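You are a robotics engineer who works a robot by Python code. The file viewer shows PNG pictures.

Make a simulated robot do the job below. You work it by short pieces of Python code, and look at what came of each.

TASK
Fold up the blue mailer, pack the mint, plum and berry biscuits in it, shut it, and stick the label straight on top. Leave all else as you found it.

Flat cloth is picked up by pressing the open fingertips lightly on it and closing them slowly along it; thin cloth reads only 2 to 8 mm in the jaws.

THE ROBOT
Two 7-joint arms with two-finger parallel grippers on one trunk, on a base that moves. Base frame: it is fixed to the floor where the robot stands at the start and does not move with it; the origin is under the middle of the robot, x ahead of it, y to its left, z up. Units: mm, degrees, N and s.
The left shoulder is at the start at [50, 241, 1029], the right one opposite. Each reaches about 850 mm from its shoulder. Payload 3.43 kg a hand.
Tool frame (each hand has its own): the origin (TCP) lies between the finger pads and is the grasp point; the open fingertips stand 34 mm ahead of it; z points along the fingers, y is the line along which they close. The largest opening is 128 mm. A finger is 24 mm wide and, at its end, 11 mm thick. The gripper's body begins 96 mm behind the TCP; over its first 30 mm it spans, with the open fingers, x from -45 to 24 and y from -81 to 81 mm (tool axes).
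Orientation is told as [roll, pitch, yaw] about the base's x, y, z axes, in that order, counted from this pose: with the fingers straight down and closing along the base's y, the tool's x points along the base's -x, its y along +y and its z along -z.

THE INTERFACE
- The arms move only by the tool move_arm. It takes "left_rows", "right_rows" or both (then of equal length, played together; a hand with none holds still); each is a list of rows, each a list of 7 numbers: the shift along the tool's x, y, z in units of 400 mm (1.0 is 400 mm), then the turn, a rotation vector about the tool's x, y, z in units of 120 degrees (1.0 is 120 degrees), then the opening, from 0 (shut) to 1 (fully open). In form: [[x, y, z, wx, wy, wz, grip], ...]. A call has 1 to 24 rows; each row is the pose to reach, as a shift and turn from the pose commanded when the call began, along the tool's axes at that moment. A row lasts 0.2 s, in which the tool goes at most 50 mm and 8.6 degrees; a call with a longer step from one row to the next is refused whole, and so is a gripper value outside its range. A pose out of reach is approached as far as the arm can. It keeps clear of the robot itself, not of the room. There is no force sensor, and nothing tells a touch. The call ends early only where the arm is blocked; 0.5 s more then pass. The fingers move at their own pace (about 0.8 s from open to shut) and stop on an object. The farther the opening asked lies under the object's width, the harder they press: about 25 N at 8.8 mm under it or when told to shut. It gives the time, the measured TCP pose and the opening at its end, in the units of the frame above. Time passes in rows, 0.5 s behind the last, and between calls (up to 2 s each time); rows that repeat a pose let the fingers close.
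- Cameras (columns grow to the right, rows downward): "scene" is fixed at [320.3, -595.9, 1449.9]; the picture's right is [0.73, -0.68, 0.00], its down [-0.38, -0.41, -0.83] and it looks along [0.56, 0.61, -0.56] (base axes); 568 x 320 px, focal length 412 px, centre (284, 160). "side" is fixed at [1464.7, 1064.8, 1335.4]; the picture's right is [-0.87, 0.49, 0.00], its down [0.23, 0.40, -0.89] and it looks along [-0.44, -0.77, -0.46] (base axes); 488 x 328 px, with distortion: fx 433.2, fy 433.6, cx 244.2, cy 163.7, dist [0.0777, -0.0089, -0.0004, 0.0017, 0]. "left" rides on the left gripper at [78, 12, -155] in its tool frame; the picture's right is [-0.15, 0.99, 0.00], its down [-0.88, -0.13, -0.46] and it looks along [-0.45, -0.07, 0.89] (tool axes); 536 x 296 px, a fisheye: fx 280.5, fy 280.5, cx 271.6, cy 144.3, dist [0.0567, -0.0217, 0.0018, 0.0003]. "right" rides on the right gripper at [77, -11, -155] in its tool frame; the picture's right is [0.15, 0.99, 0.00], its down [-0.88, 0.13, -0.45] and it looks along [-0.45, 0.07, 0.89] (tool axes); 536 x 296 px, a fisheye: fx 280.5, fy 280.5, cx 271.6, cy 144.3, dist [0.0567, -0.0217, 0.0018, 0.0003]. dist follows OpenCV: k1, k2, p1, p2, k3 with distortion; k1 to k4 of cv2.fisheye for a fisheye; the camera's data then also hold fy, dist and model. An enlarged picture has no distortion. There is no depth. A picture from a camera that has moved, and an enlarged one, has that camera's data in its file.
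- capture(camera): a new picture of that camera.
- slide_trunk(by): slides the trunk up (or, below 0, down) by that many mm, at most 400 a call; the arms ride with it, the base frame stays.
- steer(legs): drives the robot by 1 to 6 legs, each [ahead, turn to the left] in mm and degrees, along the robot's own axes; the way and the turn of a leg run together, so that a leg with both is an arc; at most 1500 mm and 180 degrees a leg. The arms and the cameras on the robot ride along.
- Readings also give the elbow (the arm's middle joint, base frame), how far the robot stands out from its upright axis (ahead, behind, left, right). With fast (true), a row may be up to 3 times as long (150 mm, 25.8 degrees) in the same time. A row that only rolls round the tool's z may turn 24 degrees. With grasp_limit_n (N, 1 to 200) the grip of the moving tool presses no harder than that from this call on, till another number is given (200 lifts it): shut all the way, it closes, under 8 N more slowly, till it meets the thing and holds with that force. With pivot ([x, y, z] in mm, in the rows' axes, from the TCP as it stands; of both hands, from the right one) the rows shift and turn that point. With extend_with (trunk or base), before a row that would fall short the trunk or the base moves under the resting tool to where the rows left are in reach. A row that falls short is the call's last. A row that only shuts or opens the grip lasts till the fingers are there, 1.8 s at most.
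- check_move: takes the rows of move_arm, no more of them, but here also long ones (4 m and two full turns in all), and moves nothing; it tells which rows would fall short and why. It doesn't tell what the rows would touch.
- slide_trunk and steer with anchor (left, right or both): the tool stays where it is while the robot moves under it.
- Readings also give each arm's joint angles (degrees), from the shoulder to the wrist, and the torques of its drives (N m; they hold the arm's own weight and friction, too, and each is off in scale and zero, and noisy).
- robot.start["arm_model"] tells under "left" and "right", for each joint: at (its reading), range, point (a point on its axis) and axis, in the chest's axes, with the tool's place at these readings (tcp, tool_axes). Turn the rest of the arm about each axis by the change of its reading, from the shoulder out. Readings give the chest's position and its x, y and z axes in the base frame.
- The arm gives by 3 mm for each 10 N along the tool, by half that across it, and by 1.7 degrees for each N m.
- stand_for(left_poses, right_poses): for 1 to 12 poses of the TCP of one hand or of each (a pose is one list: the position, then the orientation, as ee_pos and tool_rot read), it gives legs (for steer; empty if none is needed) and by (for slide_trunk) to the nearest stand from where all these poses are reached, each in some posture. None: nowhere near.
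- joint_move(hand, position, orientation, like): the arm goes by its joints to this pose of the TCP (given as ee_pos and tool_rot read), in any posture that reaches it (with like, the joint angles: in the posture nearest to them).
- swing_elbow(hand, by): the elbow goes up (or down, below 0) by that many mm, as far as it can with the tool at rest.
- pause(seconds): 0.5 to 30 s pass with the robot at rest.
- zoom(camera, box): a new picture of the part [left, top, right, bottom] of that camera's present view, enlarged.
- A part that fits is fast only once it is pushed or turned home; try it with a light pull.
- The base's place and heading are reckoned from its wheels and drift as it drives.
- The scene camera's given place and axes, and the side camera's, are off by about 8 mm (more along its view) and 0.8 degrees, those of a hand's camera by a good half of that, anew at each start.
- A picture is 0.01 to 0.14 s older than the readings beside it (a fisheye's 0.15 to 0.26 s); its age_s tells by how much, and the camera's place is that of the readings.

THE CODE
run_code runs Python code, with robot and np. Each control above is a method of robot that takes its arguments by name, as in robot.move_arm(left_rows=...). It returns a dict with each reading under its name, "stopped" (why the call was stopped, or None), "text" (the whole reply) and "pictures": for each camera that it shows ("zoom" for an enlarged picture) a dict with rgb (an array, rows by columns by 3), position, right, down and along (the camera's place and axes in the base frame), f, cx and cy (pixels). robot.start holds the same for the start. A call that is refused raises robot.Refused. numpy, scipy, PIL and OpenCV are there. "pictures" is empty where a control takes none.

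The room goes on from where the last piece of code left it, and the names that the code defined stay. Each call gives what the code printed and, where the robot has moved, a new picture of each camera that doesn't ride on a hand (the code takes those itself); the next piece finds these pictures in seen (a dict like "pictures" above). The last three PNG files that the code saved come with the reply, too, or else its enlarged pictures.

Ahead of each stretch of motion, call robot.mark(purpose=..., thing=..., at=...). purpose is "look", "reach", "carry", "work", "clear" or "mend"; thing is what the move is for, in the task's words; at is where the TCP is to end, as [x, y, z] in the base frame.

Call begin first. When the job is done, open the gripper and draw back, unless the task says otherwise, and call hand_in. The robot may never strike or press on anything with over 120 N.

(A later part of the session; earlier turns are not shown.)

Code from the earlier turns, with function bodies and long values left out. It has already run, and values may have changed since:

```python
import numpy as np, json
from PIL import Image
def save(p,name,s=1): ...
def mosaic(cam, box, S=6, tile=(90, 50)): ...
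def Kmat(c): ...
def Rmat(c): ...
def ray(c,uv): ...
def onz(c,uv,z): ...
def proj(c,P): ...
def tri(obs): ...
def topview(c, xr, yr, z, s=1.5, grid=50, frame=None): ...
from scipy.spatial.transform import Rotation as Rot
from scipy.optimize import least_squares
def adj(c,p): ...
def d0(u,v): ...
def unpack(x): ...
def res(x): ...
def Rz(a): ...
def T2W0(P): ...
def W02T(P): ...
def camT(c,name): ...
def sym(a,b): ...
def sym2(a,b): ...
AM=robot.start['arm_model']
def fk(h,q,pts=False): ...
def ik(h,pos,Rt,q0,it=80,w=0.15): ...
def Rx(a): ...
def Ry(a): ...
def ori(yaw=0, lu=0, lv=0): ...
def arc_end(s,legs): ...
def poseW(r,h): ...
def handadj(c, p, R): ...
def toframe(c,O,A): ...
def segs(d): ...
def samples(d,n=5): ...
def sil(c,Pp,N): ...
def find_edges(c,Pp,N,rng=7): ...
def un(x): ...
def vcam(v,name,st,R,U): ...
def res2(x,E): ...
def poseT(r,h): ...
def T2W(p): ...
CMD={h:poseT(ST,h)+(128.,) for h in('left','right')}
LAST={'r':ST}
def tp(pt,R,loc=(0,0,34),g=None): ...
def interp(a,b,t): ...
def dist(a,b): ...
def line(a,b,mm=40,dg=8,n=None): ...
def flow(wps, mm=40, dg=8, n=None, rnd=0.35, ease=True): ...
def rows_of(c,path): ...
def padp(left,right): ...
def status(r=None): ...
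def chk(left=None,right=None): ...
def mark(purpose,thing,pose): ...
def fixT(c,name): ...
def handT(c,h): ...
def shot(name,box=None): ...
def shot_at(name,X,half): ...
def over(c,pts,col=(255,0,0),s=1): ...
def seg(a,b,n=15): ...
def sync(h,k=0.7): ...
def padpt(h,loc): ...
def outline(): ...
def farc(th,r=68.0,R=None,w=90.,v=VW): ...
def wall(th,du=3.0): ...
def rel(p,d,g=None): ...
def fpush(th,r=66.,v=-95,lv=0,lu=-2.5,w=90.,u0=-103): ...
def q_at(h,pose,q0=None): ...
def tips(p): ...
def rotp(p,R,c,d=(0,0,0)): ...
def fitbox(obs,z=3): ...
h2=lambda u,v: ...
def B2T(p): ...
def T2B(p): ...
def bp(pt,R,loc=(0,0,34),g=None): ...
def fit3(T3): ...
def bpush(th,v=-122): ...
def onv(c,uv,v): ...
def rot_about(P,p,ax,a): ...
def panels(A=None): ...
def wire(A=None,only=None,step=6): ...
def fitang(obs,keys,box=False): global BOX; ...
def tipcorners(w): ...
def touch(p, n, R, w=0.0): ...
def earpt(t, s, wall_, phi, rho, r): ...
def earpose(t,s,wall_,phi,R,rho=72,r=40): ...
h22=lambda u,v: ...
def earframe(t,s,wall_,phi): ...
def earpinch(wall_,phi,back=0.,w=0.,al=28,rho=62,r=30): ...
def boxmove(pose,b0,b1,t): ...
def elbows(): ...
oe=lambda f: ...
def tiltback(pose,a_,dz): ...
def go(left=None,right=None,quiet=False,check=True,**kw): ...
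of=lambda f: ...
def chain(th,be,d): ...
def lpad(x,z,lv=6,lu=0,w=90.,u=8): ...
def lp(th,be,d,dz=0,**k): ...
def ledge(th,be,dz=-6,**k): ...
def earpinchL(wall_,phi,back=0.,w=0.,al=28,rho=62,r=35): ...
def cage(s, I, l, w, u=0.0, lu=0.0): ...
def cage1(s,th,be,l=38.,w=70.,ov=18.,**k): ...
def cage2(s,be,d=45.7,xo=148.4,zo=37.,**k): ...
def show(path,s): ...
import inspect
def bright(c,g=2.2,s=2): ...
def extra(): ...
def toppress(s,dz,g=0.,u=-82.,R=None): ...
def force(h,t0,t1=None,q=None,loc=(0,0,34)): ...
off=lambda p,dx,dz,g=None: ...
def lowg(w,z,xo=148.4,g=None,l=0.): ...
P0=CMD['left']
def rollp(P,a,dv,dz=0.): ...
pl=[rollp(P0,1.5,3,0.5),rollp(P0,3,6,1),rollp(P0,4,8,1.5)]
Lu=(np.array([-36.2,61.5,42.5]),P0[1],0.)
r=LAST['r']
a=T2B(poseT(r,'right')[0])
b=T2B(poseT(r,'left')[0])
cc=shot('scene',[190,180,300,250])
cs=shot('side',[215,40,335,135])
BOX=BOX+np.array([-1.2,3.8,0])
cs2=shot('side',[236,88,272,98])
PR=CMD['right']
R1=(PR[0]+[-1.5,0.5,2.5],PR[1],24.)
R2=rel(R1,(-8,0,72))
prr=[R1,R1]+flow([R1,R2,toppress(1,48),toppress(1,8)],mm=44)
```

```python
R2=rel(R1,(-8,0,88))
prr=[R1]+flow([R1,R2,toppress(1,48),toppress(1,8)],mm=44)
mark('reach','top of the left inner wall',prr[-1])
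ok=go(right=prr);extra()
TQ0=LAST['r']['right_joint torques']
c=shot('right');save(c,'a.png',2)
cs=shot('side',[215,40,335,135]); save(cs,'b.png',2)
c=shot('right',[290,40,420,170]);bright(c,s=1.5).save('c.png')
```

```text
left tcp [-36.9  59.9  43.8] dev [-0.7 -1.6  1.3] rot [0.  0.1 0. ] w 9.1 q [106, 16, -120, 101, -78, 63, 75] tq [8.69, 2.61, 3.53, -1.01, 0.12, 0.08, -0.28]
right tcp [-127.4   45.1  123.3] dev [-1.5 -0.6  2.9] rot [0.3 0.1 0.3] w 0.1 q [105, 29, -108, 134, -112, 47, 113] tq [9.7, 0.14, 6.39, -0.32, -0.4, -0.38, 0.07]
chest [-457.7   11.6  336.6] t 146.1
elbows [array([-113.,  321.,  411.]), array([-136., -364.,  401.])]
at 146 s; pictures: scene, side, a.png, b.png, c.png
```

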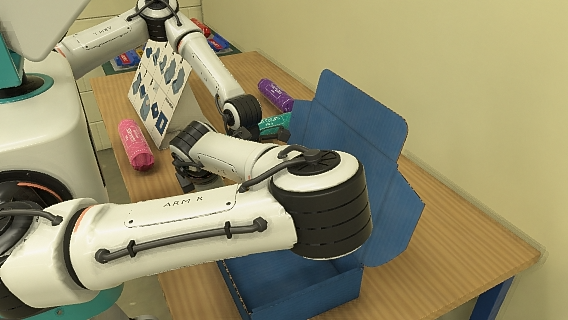

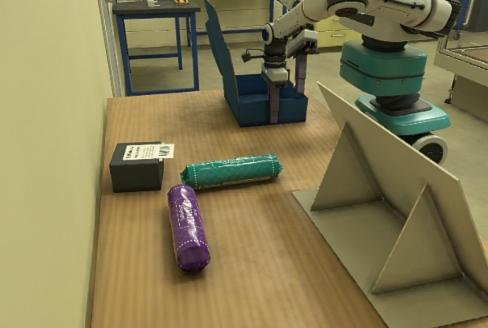

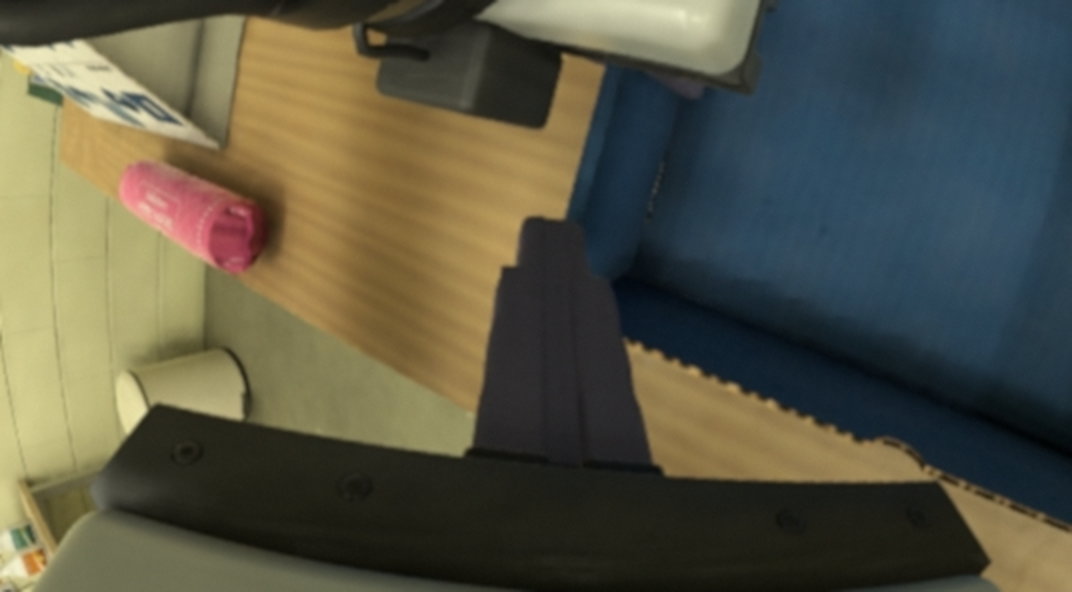

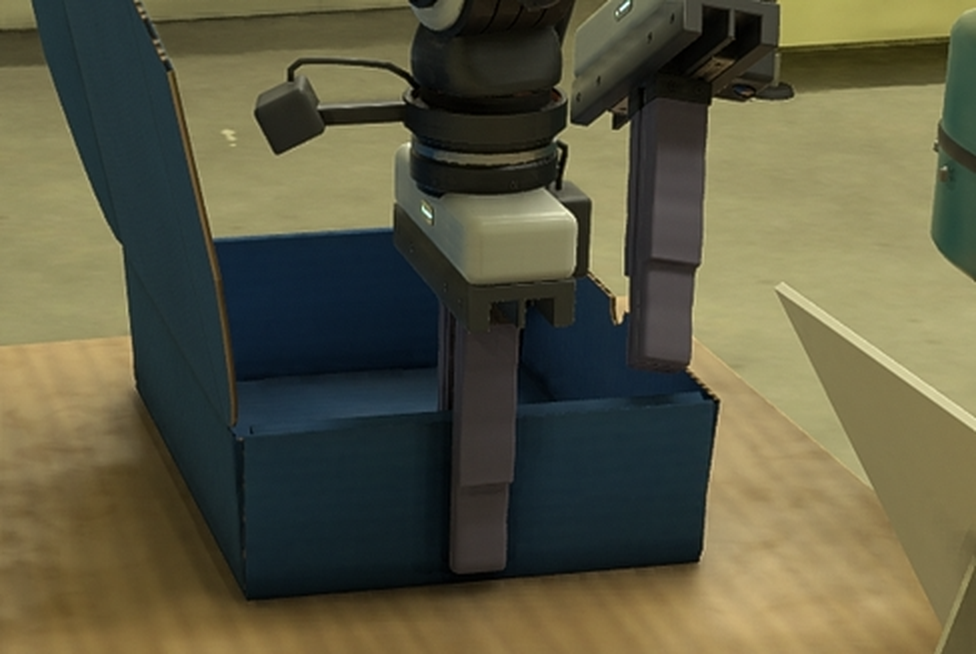

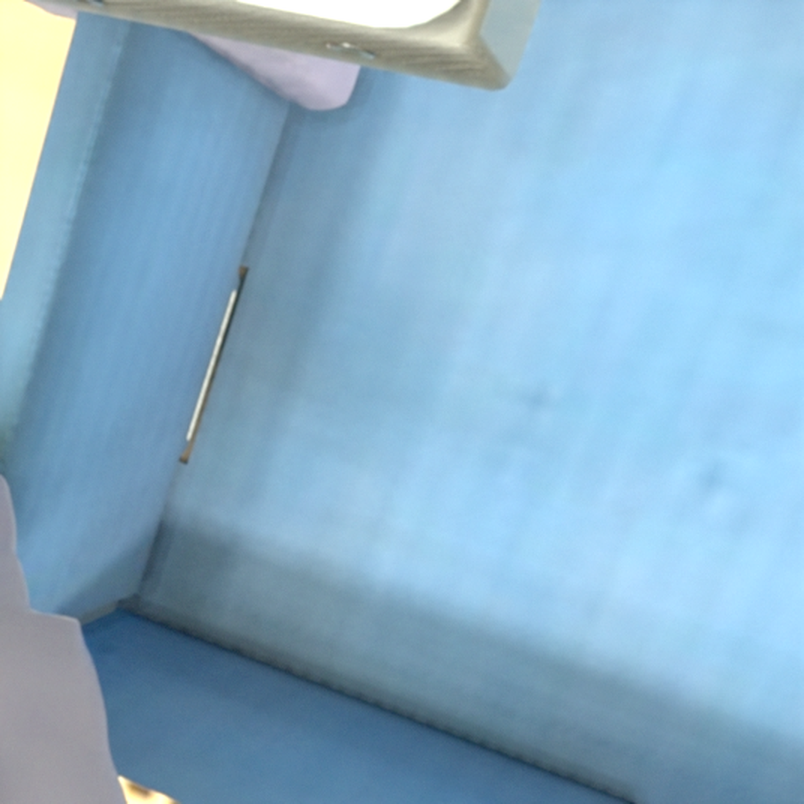

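```python
PL=CMD['left']
pp=[toppress(1,dz) for dz in(-1,-8,-13,-16,-17)]
mark('work','top of the left inner wall',pp[-1])
ok=go(right=pp,left=[PL,rel(PL,(0,0,-3)),rel(PL,(0,0,-7)),rel(PL,(0,0,-10)),rel(PL,(0,0,-12))],grasp_limit_n=14);extra()
print(force('right',TQ0))
c=shot('right',[290,40,420,170]);bright(c,s=1.5).save('c.png')
c=shot('right',[310,70,350,120]);bright(c,s=1.5).save('a.png')
c=shot('left',[220,0,330,120]);bright(c,s=1.5).save('b.png')
```

```text
left tcp [-37.5  61.4  39.5] dev [-1.3 -0.1  9. ] rot [-0.6 -0.4 -0.1] w 9.5 q [106, 16, -120, 101, -78, 62, 75] tq [5.2, 0.96, 0.46, 1.34, 0.04, -0.55, 0.0]
right tcp [-129.3   43.2  109.4] dev [-3.4 -2.4 14. ] rot [ 1.2 -0.3  0.2] w 0.1 q [103, 30, -109, 134, -116, 45, 114] tq [3.13, -3.35, -1.46, 0.41, 1.17, 0.64, -0.12]
chest [-458.8   10.3  332.5] t 147.3
elbows [array([-111.,  325.,  406.]), array([-135., -368.,  387.])]
(array([ -0.3,   7. , -24.2]), array([-0.43,  0.27,  0.29,  0.01, -0.04,  0.09,  0.19]))
at 147 s; pictures: scene, side, c.png, a.png, b.png
```

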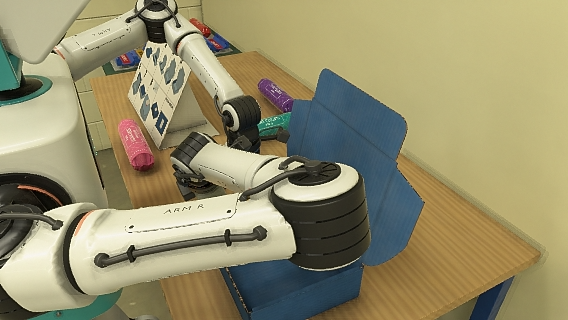

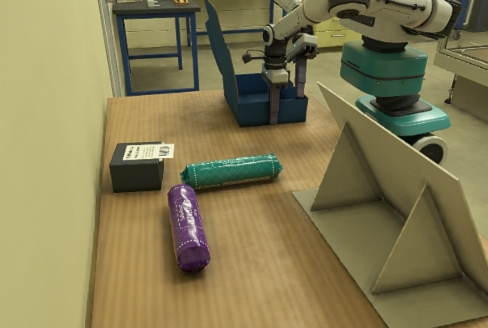

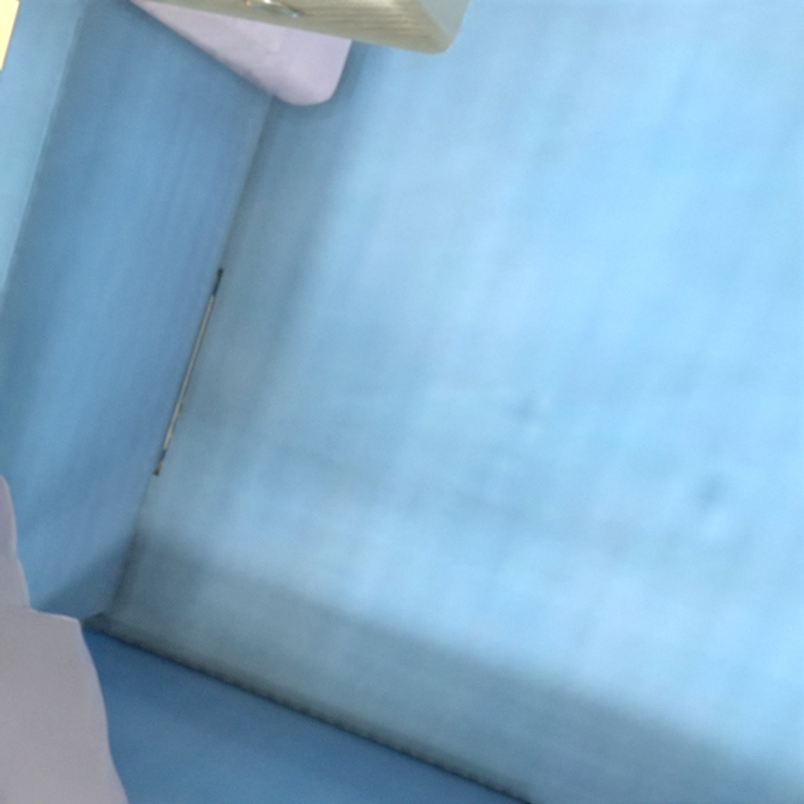

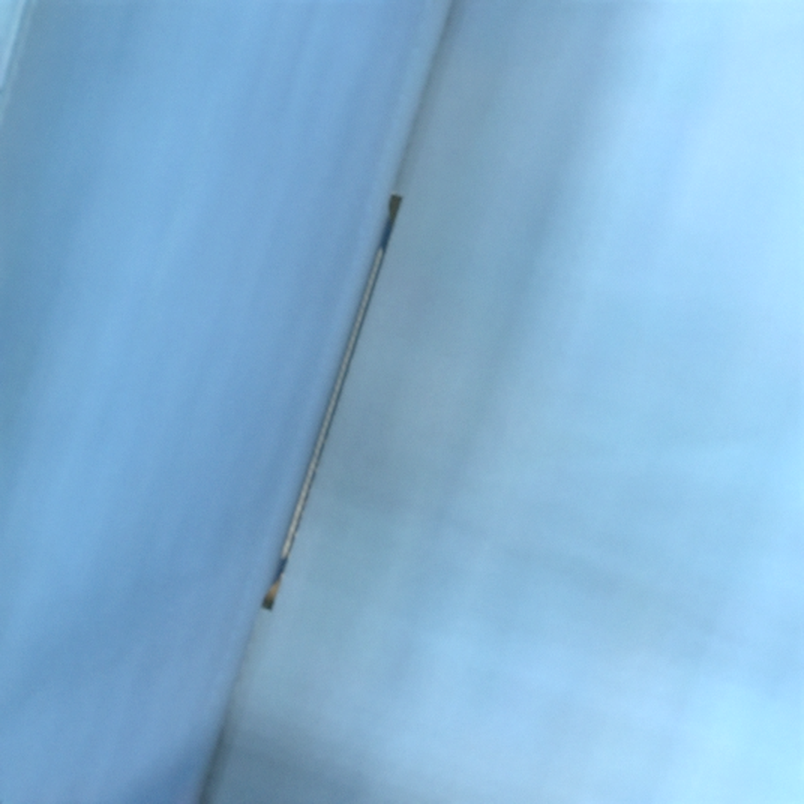

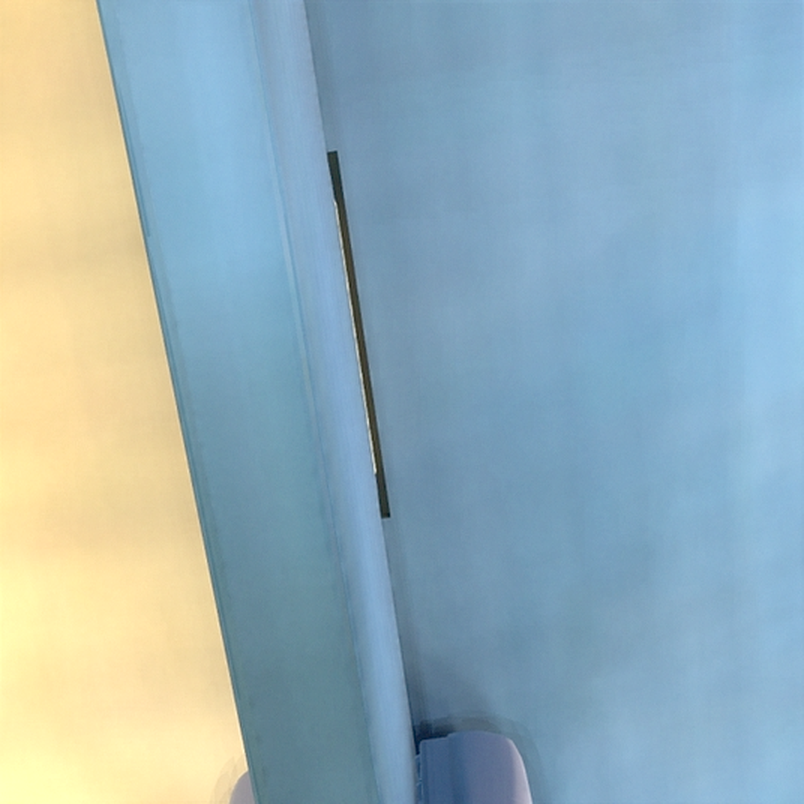

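```python
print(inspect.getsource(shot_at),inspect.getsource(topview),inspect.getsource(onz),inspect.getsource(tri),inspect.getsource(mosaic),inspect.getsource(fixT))
cs=shot('side',[90,120,310,290]); save(cs,'a.png',2)
cc=shot('scene',[100,60,320,190]); save(cc,'b.png',2)
c3=shot('side',[300,0,488,200]); save(c3,'c.png',2)
print(LAST['r']['stands out'])
```

```text
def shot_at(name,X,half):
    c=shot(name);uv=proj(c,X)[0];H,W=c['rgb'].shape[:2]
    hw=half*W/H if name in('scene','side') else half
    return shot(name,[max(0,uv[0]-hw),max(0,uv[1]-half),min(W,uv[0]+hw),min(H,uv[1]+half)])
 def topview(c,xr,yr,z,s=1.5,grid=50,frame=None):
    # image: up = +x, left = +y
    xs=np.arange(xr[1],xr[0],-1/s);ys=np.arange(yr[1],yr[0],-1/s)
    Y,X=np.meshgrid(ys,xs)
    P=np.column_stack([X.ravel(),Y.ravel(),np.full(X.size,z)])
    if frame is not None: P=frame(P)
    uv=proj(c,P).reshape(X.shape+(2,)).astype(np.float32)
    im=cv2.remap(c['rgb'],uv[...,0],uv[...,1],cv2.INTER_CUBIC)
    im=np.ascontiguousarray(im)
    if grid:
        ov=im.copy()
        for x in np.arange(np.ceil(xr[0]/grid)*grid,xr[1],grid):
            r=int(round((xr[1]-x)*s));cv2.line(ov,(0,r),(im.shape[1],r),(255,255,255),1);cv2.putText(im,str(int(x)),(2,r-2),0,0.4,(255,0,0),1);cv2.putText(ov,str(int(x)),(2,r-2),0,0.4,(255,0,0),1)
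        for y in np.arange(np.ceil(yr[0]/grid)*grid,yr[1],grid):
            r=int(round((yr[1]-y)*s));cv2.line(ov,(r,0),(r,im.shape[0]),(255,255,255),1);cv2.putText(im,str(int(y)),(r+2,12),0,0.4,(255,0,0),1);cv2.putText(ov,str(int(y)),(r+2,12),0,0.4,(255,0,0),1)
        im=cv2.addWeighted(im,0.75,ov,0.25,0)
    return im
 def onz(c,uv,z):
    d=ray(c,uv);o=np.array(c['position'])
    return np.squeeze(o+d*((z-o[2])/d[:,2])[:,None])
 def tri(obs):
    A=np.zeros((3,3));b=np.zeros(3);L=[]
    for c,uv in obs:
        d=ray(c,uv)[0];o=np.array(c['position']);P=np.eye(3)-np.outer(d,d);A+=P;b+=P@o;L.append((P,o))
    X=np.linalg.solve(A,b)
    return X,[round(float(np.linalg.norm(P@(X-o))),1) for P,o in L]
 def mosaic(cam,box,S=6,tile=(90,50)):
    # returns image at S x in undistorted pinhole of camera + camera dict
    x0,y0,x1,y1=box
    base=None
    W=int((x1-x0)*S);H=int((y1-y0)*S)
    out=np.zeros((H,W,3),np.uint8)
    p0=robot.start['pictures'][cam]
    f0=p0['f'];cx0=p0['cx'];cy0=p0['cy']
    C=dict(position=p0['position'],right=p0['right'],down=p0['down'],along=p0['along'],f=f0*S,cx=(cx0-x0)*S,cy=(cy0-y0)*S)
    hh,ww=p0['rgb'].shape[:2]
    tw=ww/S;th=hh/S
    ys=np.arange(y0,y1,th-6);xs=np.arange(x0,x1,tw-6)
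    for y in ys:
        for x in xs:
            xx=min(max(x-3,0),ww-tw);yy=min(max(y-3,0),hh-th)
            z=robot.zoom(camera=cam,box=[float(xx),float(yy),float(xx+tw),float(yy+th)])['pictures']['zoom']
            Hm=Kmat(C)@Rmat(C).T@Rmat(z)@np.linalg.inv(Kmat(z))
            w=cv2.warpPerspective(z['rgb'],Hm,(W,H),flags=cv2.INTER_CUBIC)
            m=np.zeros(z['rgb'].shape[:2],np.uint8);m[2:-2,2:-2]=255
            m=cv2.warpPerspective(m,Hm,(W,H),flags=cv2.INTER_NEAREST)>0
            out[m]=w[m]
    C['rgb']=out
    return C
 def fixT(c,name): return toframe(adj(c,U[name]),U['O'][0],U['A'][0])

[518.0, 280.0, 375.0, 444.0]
at 147 s; pictures: a.png, b.png, c.png
```

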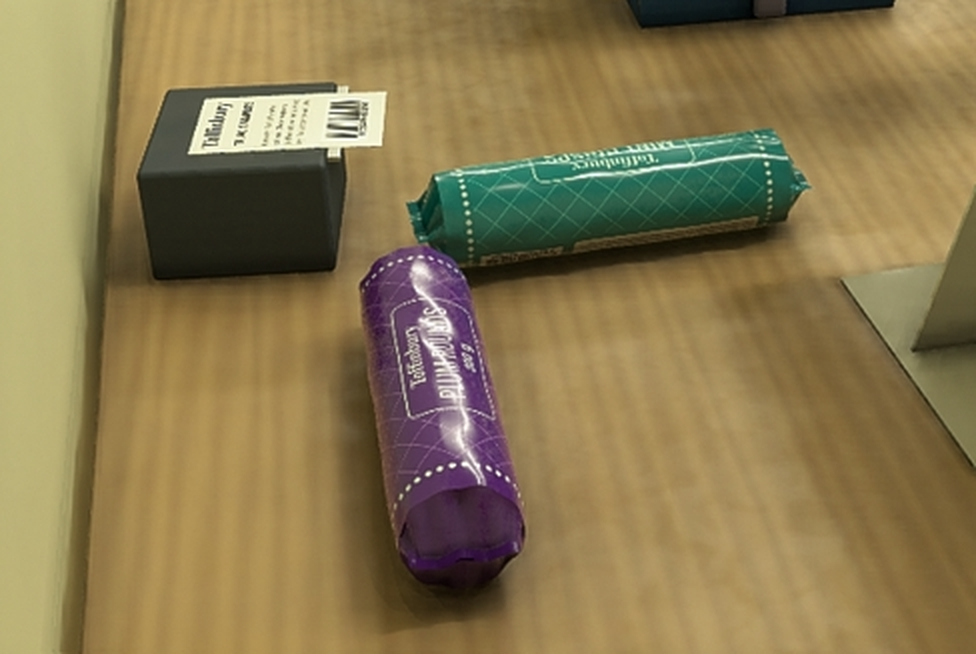

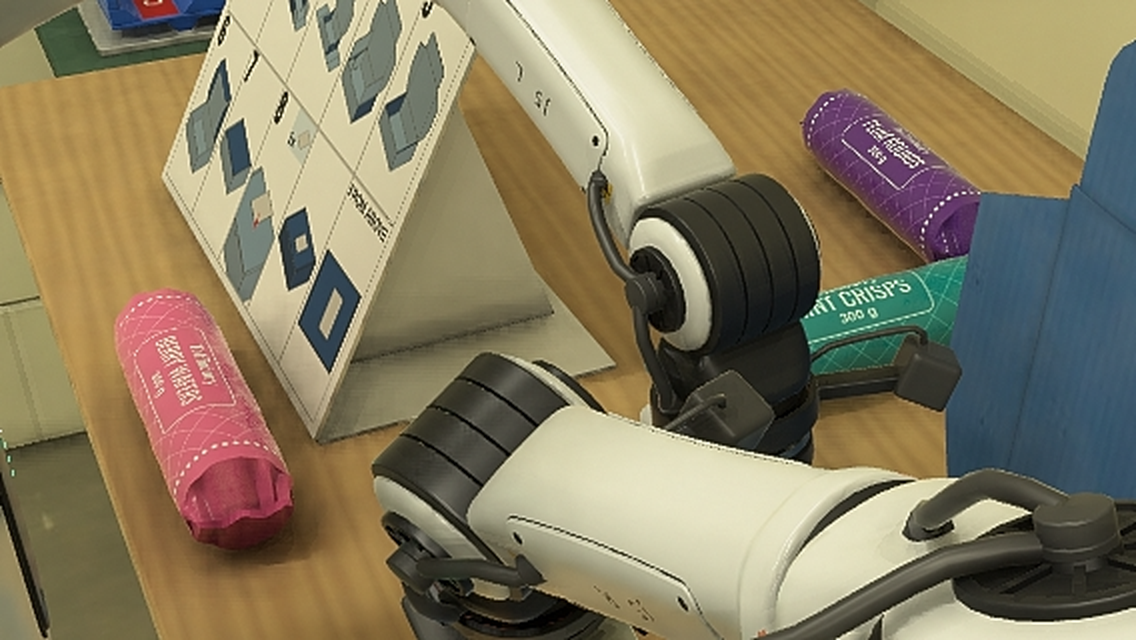

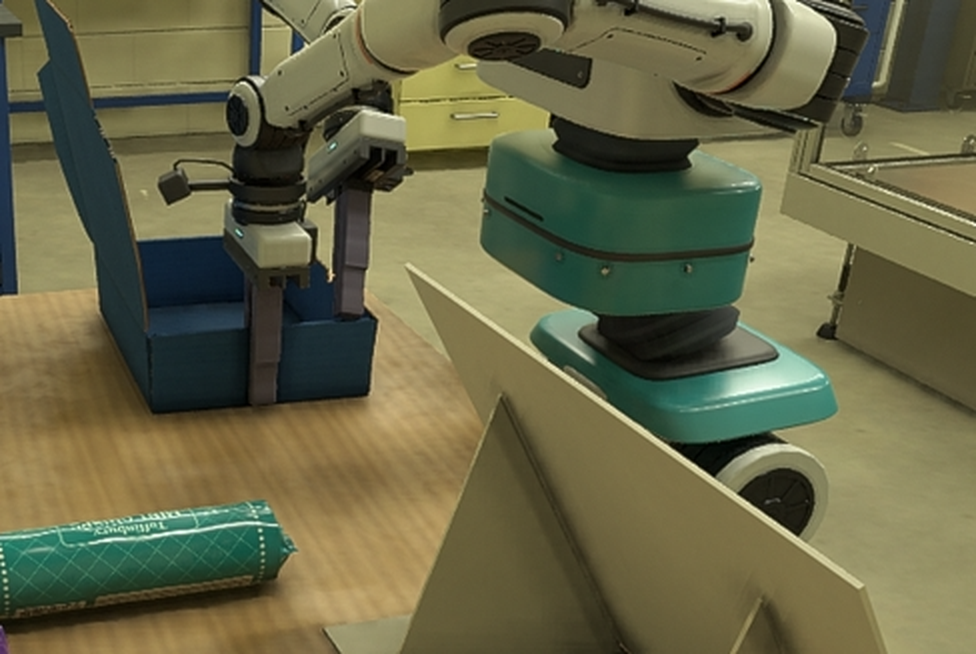

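```python
def fitroll(obs,x0,fixr=None):
    def f(x):
        r=x[3] if fixr is None else fixr
        a=np.array([np.cos(np.radians(x[2])),np.sin(np.radians(x[2])),0]);n=np.array([-a[1],a[0],0]);p=np.array([x0[0],x0[1],r])+n*x[0]
        e=[]
        for c,uv in obs:
            d=ray(c,np.array(uv)/2)[0];m=np.cross(d,a);m/=np.linalg.norm(m);e.append(abs(m@(p-c['position']))-r)
        return np.array(e+[x[1]*0.01,(x[3]-29)*0.01])
    s=least_squares(f,[0,0,x0[2],29.]);x=s.x;r=x[3] if fixr is None else fixr
    a=np.array([np.cos(np.radians(x[2])),np.sin(np.radians(x[2])),0]);n=np.array([-a[1],a[0],0]);p=np.array([x0[0],x0[1],r])+n*x[0]
    print(p.round(1),'yaw',round(x[2],1),'r',round(r,1),s.fun[:-2].round(1));return p,a,r
def alongpos(c,uv,p,a,r):
    d=ray(c,np.array(uv)/2)[0];o=c['position']-p;dp=d-a*(d@a);op=o-a*(o@a)
    A=dp@dp;B=dp@op;C=op@op-r*r;t=(-B-np.sqrt(max(0,B*B-A*C)))/A;return round(float((o+t*d)@a),1)
M=fitroll([(cs,p) for p in((450,172),(600,150),(760,130),(480,265),(600,248),(765,226))]+[(cc,p) for p in((830,289),(960,258),(830,373),(890,359))],(172,385,0))
print([alongpos(cs,uv,*M) for uv in((468,222),(769,180))],[alongpos(cs,uv,M[0],M[1],3) for uv in((412,222),(808,185))])
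Pm=fitroll([(cs,p) for p in((362,300),(378,420),(392,510),(470,290),(500,400),(522,500))]+[(cc,p) for p in((865,99),(965,183),(815,157),(920,254))],(306,575,90))
print([alongpos(cs,uv,*Pm) for uv in((415,254),(462,464))],[alongpos(cc,uv,*Pm) for uv in((822,108),(935,210))])
Bm=fitroll([(cc,p) for p in((118,335),(147,420),(175,500),(203,308),(245,385),(283,455))],(-205,494,90))
print([alongpos(cc,uv,*Bm) for uv in((155,293),(215,447))],[alongpos(cc,uv,Bm[0],Bm[1],3) for uv in((240,522),)])
def rollwire(R_,L=95):
    p,a,r=R_;n=np.cross([0,0,1],a);t=np.linspace(0,2*np.pi,40)
    return np.vstack([p+a*s+r*(np.outer(np.cos(t),n)+np.outer(np.sin(t),[0,0,1])) for s in(-L,0,L)])
W_=np.vstack([rollwire(x) for x in(M,Pm,Bm)])
Image.fromarray(over(cs,W_,s=2)).save('a.png');Image.fromarray(over(cc,W_,s=2)).save('b.png')
```

```text
[172.  385.7  30.3] yaw 0.8 r 30.3 [ 0.6  2.6  2.6 -2.9 -3.1 -2.6 -1.3 -2.4 -9.  -7.7]
[89.2, -97.4] [119.0, -131.9]
[301.5 575.1  29.8] yaw 88.6 r 29.8 [-0.   0.2 -0.5  0.3  1.8  0.5 -0.1 -0.6 -2.4 -2.2]
[-107.9, 82.9] [84.3, -102.9]
[-203.   494.    28.8] yaw 89.7 r 28.8 [-2.3  0.3  2.  -2.4  0.2  2.2]
[89.4, -105.9] [-139.5]
at 147 s; pictures: a.png, b.png
```

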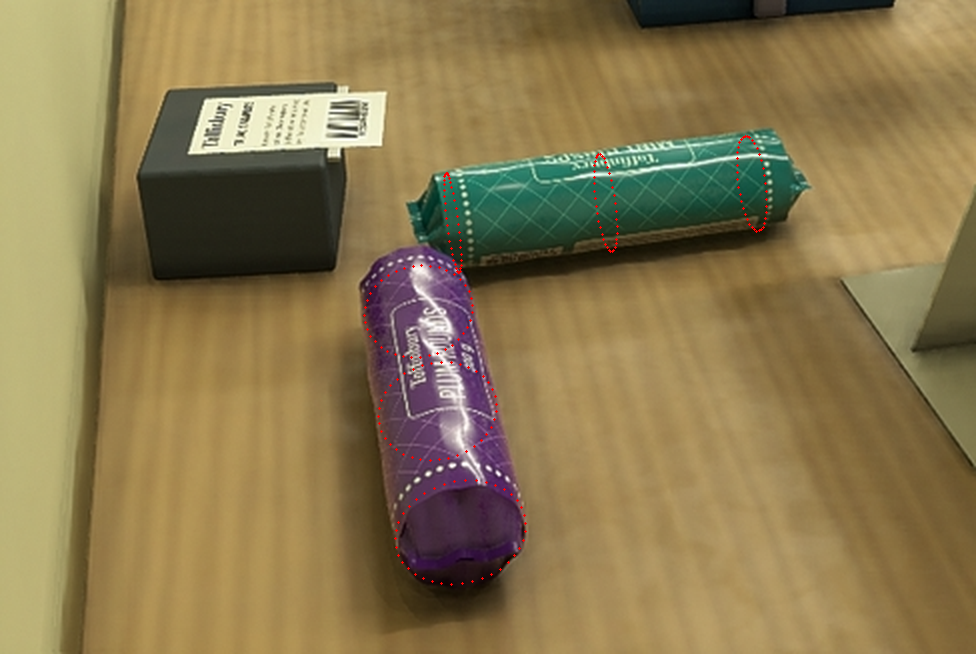

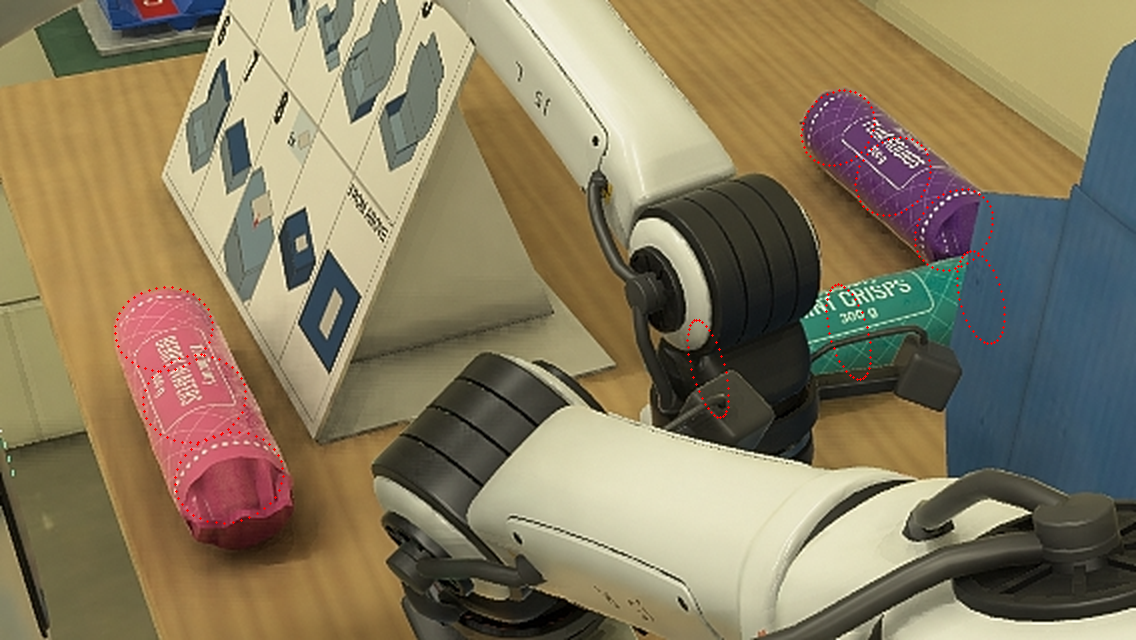

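```python
c4=shot('side',[400,40,488,150]);save(c4,'a.png',2)
c5=shot('scene',[0,60,200,320]);save(c5,'b.png',2)
for uv in((610,316),(610,262),(620,185),(740,305),(753,245),(482,250),(487,190)):
    print(uv,[np.round(onv(c3,np.array(uv)/2,v)).tolist() for v in(150,200,-150)])
```

```text
(610, 316) [[-350.0, 150.0, 66.0], [-322.0, 200.0, 85.0], [-523.0, -150.0, -50.0]]
(610, 262) [[-342.0, 150.0, 121.0], [-313.0, 200.0, 138.0], [-512.0, -150.0, 19.0]]
(620, 185) [[-340.0, 150.0, 195.0], [-312.0, 200.0, 209.0], [-510.0, -150.0, 111.0]]
(740, 305) [[-490.0, 150.0, 67.0], [-456.0, 200.0, 86.0], [-697.0, -150.0, -48.0]]
(753, 245) [[-492.0, 150.0, 128.0], [-457.0, 200.0, 145.0], [-699.0, -150.0, 28.0]]
(482, 250) [[-209.0, 150.0, 141.0], [-186.0, 200.0, 157.0], [-346.0, -150.0, 44.0]]
(487, 190) [[-208.0, 150.0, 197.0], [-185.0, 200.0, 211.0], [-345.0, -150.0, 114.0]]
at 147 s; pictures: a.png, b.png
```

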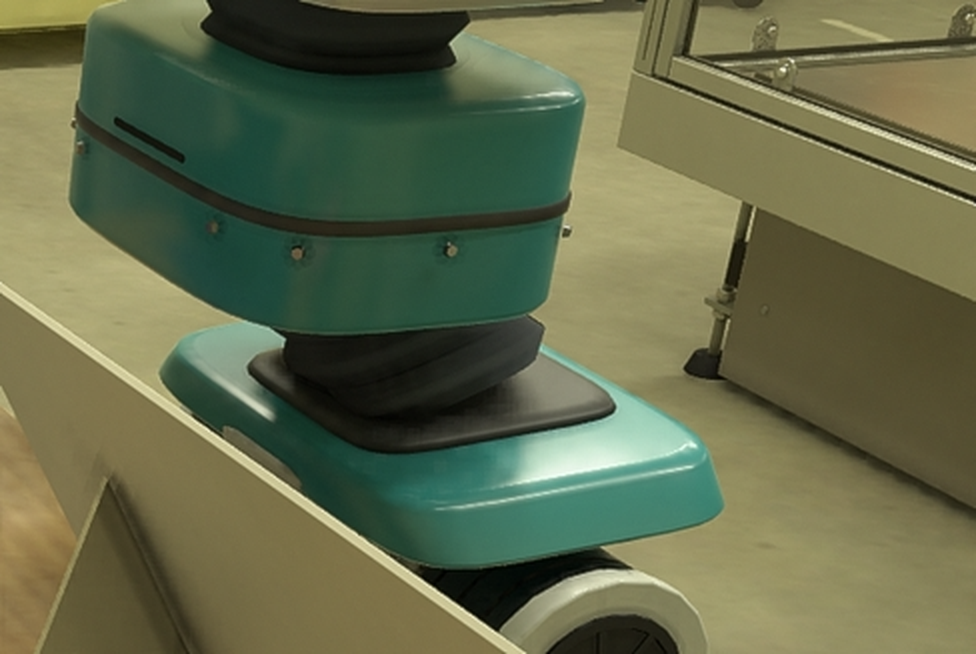

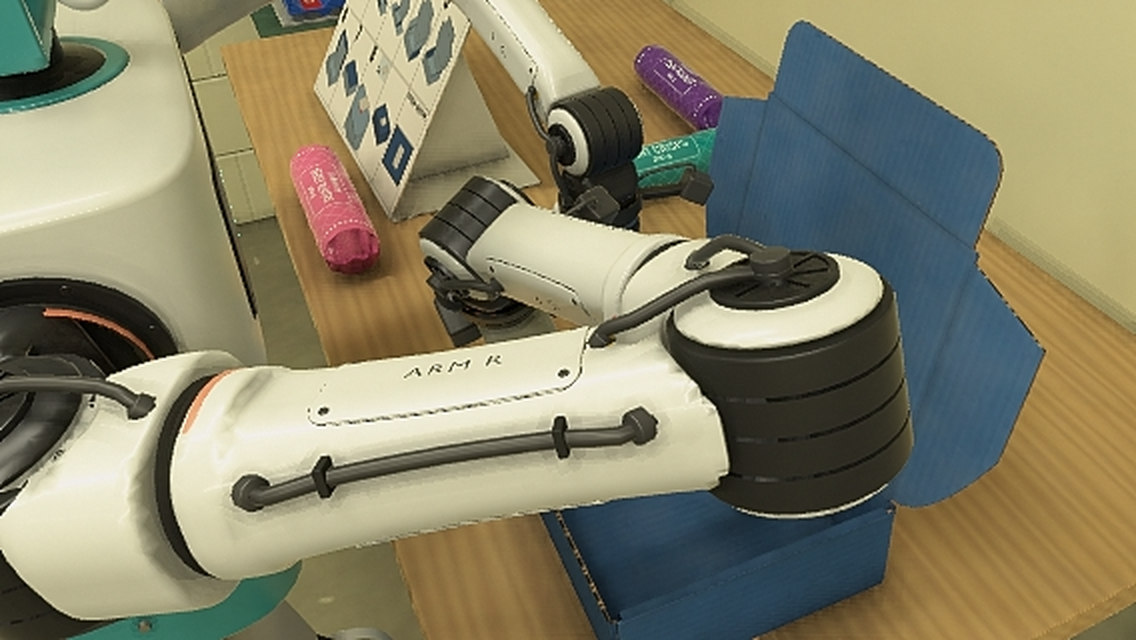

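```python
for z in(-300,-350,-400,-450,-500,-550):
    print(z,[np.round(onz(c4,np.array(uv)/2,z)[:2]-[-457,11]).tolist() for uv in((160,378),(450,566),(722,512))])
def qturn(h,pose,turn,dz=0,ahead=0,q0=None):
    cp=np.array([-457+ahead,11,335+dz]);Rc=Rz(turn)
    best=None
    for q in ([q0] if q0 is not None else [LAST['r'][h+'_joint angles']]):
        q,e,m=ik(h,(pose[0]-cp)@Rc,Rc.T@pose[1],q,it=150)
        _,_,ax,pp=fk(h,q,True)
    return q.round(0).tolist(),round(e,1),round(m),(pp[3]@Rc.T+cp).round(0).tolist(),(pp[5]@Rc.T+cp).round(0).tolist()
print(AM['left']['range'])
for turn in(0,-15,-22,-30):
  for yaw,lu,lv,dv in((90,-18,-25,-20),(-90,-18,-40,-20),(90,-18,-35,-30)):
    pose=tp(np.array([301,564+dv,30.]),ori(yaw,lu,lv),(0,0,24),80)
    print(turn,yaw,lu,lv,qturn('left',pose,turn,-40))
```

```text
-300 [[-326.0, -785.0], [-349.0, -350.0], [-621.0, -389.0]]
-350 [[-395.0, -908.0], [-419.0, -446.0], [-707.0, -487.0]]
-400 [[-463.0, -1030.0], [-490.0, -542.0], [-793.0, -586.0]]
-450 [[-532.0, -1153.0], [-560.0, -639.0], [-880.0, -685.0]]
-500 [[-601.0, -1275.0], [-630.0, -735.0], [-966.0, -783.0]]
-550 [[-669.0, -1398.0], [-700.0, -831.0], [-1052.0, -882.0]]
[[-66.0, 170.0], [-23.0, 147.0], [-147.0, 147.0], [2.0, 144.0], [-164.0, 164.0], [-115.0, 115.0], [-172.0, 172.0]]
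0 90 -18 -25 ([86.0, 19.0, -107.0, 5.0, -94.0, 61.0, -93.0], np.float64(56.8), 3, [-109.0, 334.0, 266.0], [177.0, 425.0, 241.0])
0 -90 -18 -40 ([85.0, 18.0, -116.0, 13.0, -107.0, 63.0, 106.0], np.float64(57.4), 11, [-108.0, 328.0, 259.0], [185.0, 374.0, 210.0])
0 90 -18 -35 ([86.0, 21.0, -105.0, 19.0, -113.0, 63.0, -76.0], np.float64(56.8), 17, [-112.0, 345.0, 270.0], [184.0, 379.0, 230.0])
-15 90 -18 -25 ([86.0, 41.0, -95.0, 13.0, -107.0, 64.0, -93.0], np.float64(0.0), 11, [-59.0, 348.0, 276.0], [228.0, 434.0, 254.0])
-15 -90 -18 -40 ([84.0, 38.0, -103.0, 19.0, -118.0, 66.0, 105.0], np.float64(0.0), 17, [-55.0, 334.0, 265.0], [239.0, 377.0, 219.0])
-15 90 -18 -35 ([86.0, 41.0, -101.0, 24.0, -116.0, 67.0, -76.0], np.float64(0.0), 22, [-61.0, 352.0, 273.0], [235.0, 385.0, 233.0])
-22 90 -18 -25 ([86.0, 62.0, -93.0, 37.0, -112.0, 67.0, -82.0], np.float64(0.0), 35, [-69.0, 398.0, 282.0], [228.0, 434.0, 254.0])
-22 -90 -18 -40 ([85.0, 57.0, -101.0, 40.0, -124.0, 71.0, 113.0], np.float64(0.0), 38, [-56.0, 378.0, 276.0], [239.0, 377.0, 219.0])
-22 90 -18 -35 ([86.0, 59.0, -99.0, 42.0, -121.0, 70.0, -70.0], np.float64(0.0), 40, [-62.0, 387.0, 281.0], [235.0, 385.0, 233.0])
-30 90 -18 -25 ([80.0, 78.0, -86.0, 47.0, -115.0, 69.0, -80.0], np.float64(0.0), 45, [-70.0, 411.0, 282.0], [228.0, 434.0, 254.0])
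-30 -90 -18 -40 ([81.0, 73.0, -93.0, 51.0, -129.0, 73.0, 115.0], np.float64(0.0), 35, [-55.0, 394.0, 276.0], [239.0, 377.0, 219.0])
-30 90 -18 -35 ([82.0, 75.0, -92.0, 52.0, -125.0, 72.0, -68.0], np.float64(0.0), 39, [-61.0, 401.0, 280.0], [235.0, 385.0, 233.0])
at 147 s; pictures: none, as the robot has not moved
```

```python
PL=CMD['left'];PR=CMD['right']
MINT=np.array([168,388.,30]);PLUM=np.array([301.3,564,30.]);BERRY=np.array([-204,486,30.])
def rollgrip(c,yaw,lu,lv,g,d=24.): return tp(np.array(c,float),ori(yaw,lu,lv),(0,0,d),g)
GM=rollgrip(MINT,180.8,-8,-14,84.)
HM=(GM[0]-GM[1][:,2]*95,GM[1],84.)
AHEAD=70.
L1=rel(PL,(-0.5,0,10));L2=(L1[0],L1[1],26.);L3=rel(L2,(0,0,100))
HM0=rel(HM,(-AHEAD,0,0))
pl=[L1,L2]+flow([L2,L3,(np.array([-15,200,160.]),ori(179,-4,-4),50.),HM0],mm=46)
RW=(np.array([-150,-420,200.]),ori(180,-6,-24),20.)
prr=flow([PR,toppress(1,50),bp((-90,-100,150),ori(180,-10,-30),g=6.),RW],mm=46)
for p in pl: print(p[0].round(0),round(p[2]))
mark('clear','mailer',HM0)
ok=go(left=pl,right=prr,grasp_limit_n=200);extra()
cR=shot('right');save(cR,'a.png',2)
cc=shot('scene',[190,180,300,250]); bright(cc).save('b.png')
cs=shot('side',[215,40,335,135]); save(cs,'c.png',2)
```

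```text
[-37.  62.  40.] 0
[-37.  62.  40.] 26
[-37.  61.  68.] 26
[-37.  62. 114.] 26
[-32.  94. 144.] 32
[-25. 138. 151.] 39
[-15. 183. 156.] 47
[  2. 225. 157.] 56
[ 25. 265. 154.] 64
[ 49. 304. 150.] 72
[ 72. 344. 146.] 81
[ 82. 359. 144.] 84
left tcp [ 81.2 358.6 143.4] dev [-0.8 -0.6 -0.9] rot [-0.3  0.2 -0.1] w 84.2 q [117, 46, -124, 90, -87, 80, 41] tq [10.22, 0.93, 4.97, -1.68, -0.29, 0.12, -0.1]
right tcp [-150.2 -420.6  201.7] dev [-0.2 -0.6  1.7] rot [0.3 0.3 0.1] w 22.9 q [120, 103, -99, 110, -65, 101, 13] tq [3.16, -6.8, 6.87, 0.09, 0.46, -0.23, 0.07]
chest [-455.5   11.3  333.7] t 150.8
elbows [array([-198.,  463.,  432.]), array([-448., -537.,  305.])]
at 151 s; pictures: scene, side, a.png, b.png, c.png
```

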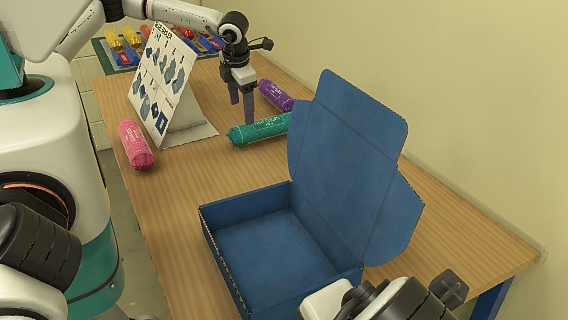

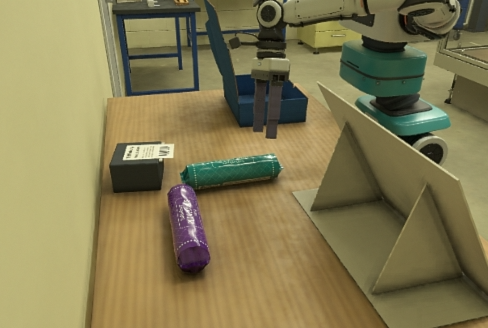

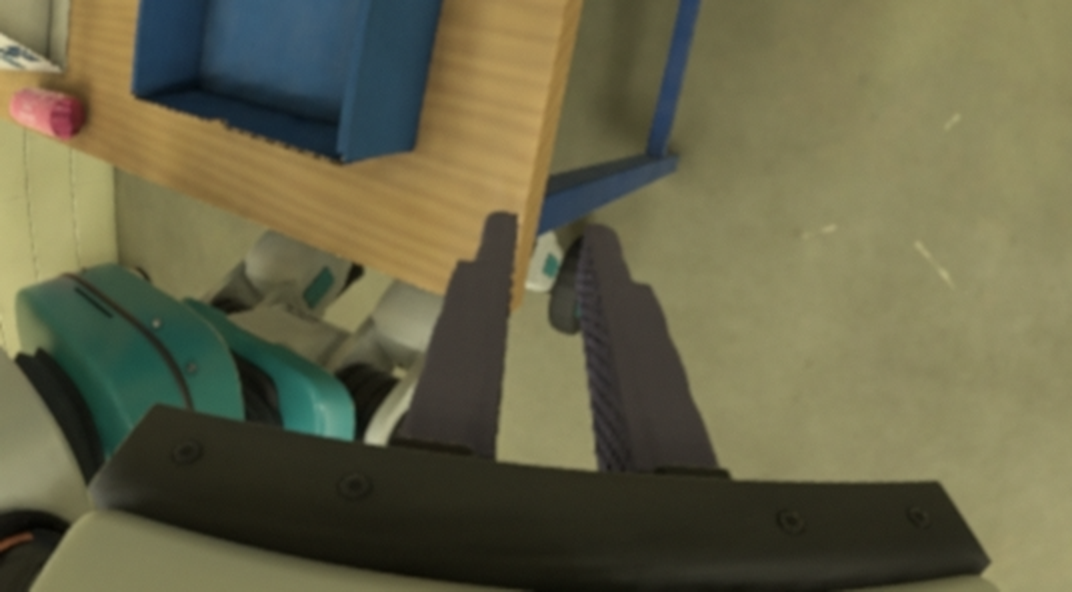

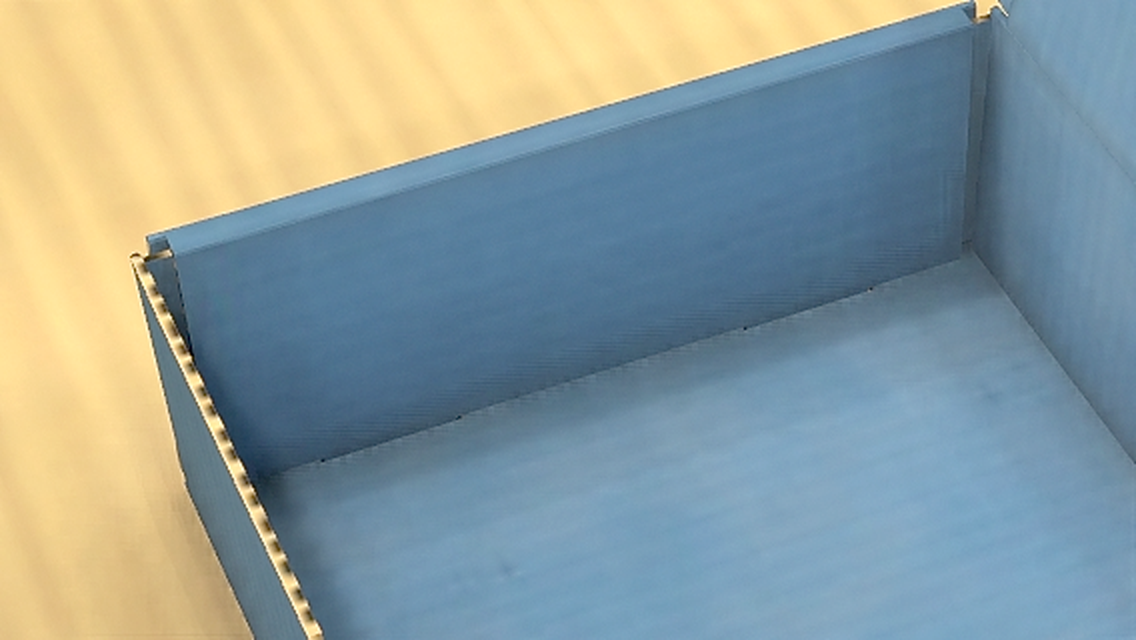

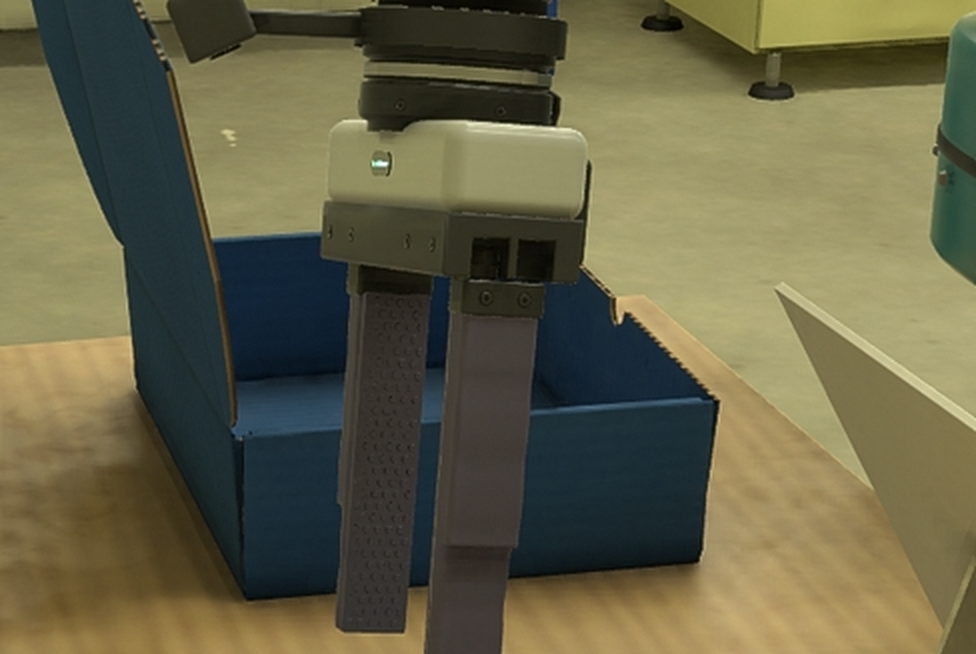

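```python
z1=shot('right',[240,60,360,180]);save(z1,'a.png',1.5)
z2=shot('right',[80,100,240,240]);save(z2,'b.png',1.5)
print('foot',onz(cR,np.array([672,160])/2,-800).round(0))
for uv in((565,333),(550,320),(575,243),(545,262)):
    print(uv,[onz(cR,np.array(uv)/2,z).round(0).tolist() for z in(-720,-650)])
for uv in((400,283),(275,232),(375,320),(247,265)):
    print(uv,[onz(cR,np.array(uv)/2,z).round(0).tolist() for z in(-200,-300,-400,-500)])
print(robot.start['stands out'],LAST['r']['stands out'])
```

```text
foot [-207. -288. -800.]
(565, 333) [[-618.0, -169.0, -720.0], [-584.0, -188.0, -650.0]]
(550, 320) [[-601.0, -129.0, -720.0], [-567.0, -151.0, -650.0]]
(575, 243) [[-415.0, -147.0, -720.0], [-394.0, -168.0, -650.0]]
(545, 262) [[-475.0, -90.0, -720.0], [-450.0, -115.0, -650.0]]
(400, 283) [[-375.0, -86.0, -200.0], [-427.0, -16.0, -300.0], [-479.0, 53.0, -400.0], [-531.0, 122.0, -500.0]]
(275, 232) [[-371.0, 155.0, -200.0], [-423.0, 267.0, -300.0], [-474.0, 380.0, -400.0], [-526.0, 493.0, -500.0]]
(375, 320) [[-442.0, -50.0, -200.0], [-506.0, 26.0, -300.0], [-570.0, 102.0, -400.0], [-635.0, 178.0, -500.0]]
(247, 265) [[-446.0, 222.0, -200.0], [-510.0, 348.0, -300.0], [-575.0, 473.0, -400.0], [-640.0, 598.0, -500.0]]
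[547.0, 280.0, 392.0, 536.0] [613.0, 280.0, 525.0, 603.0]
at 151 s; pictures: a.png, b.png
```

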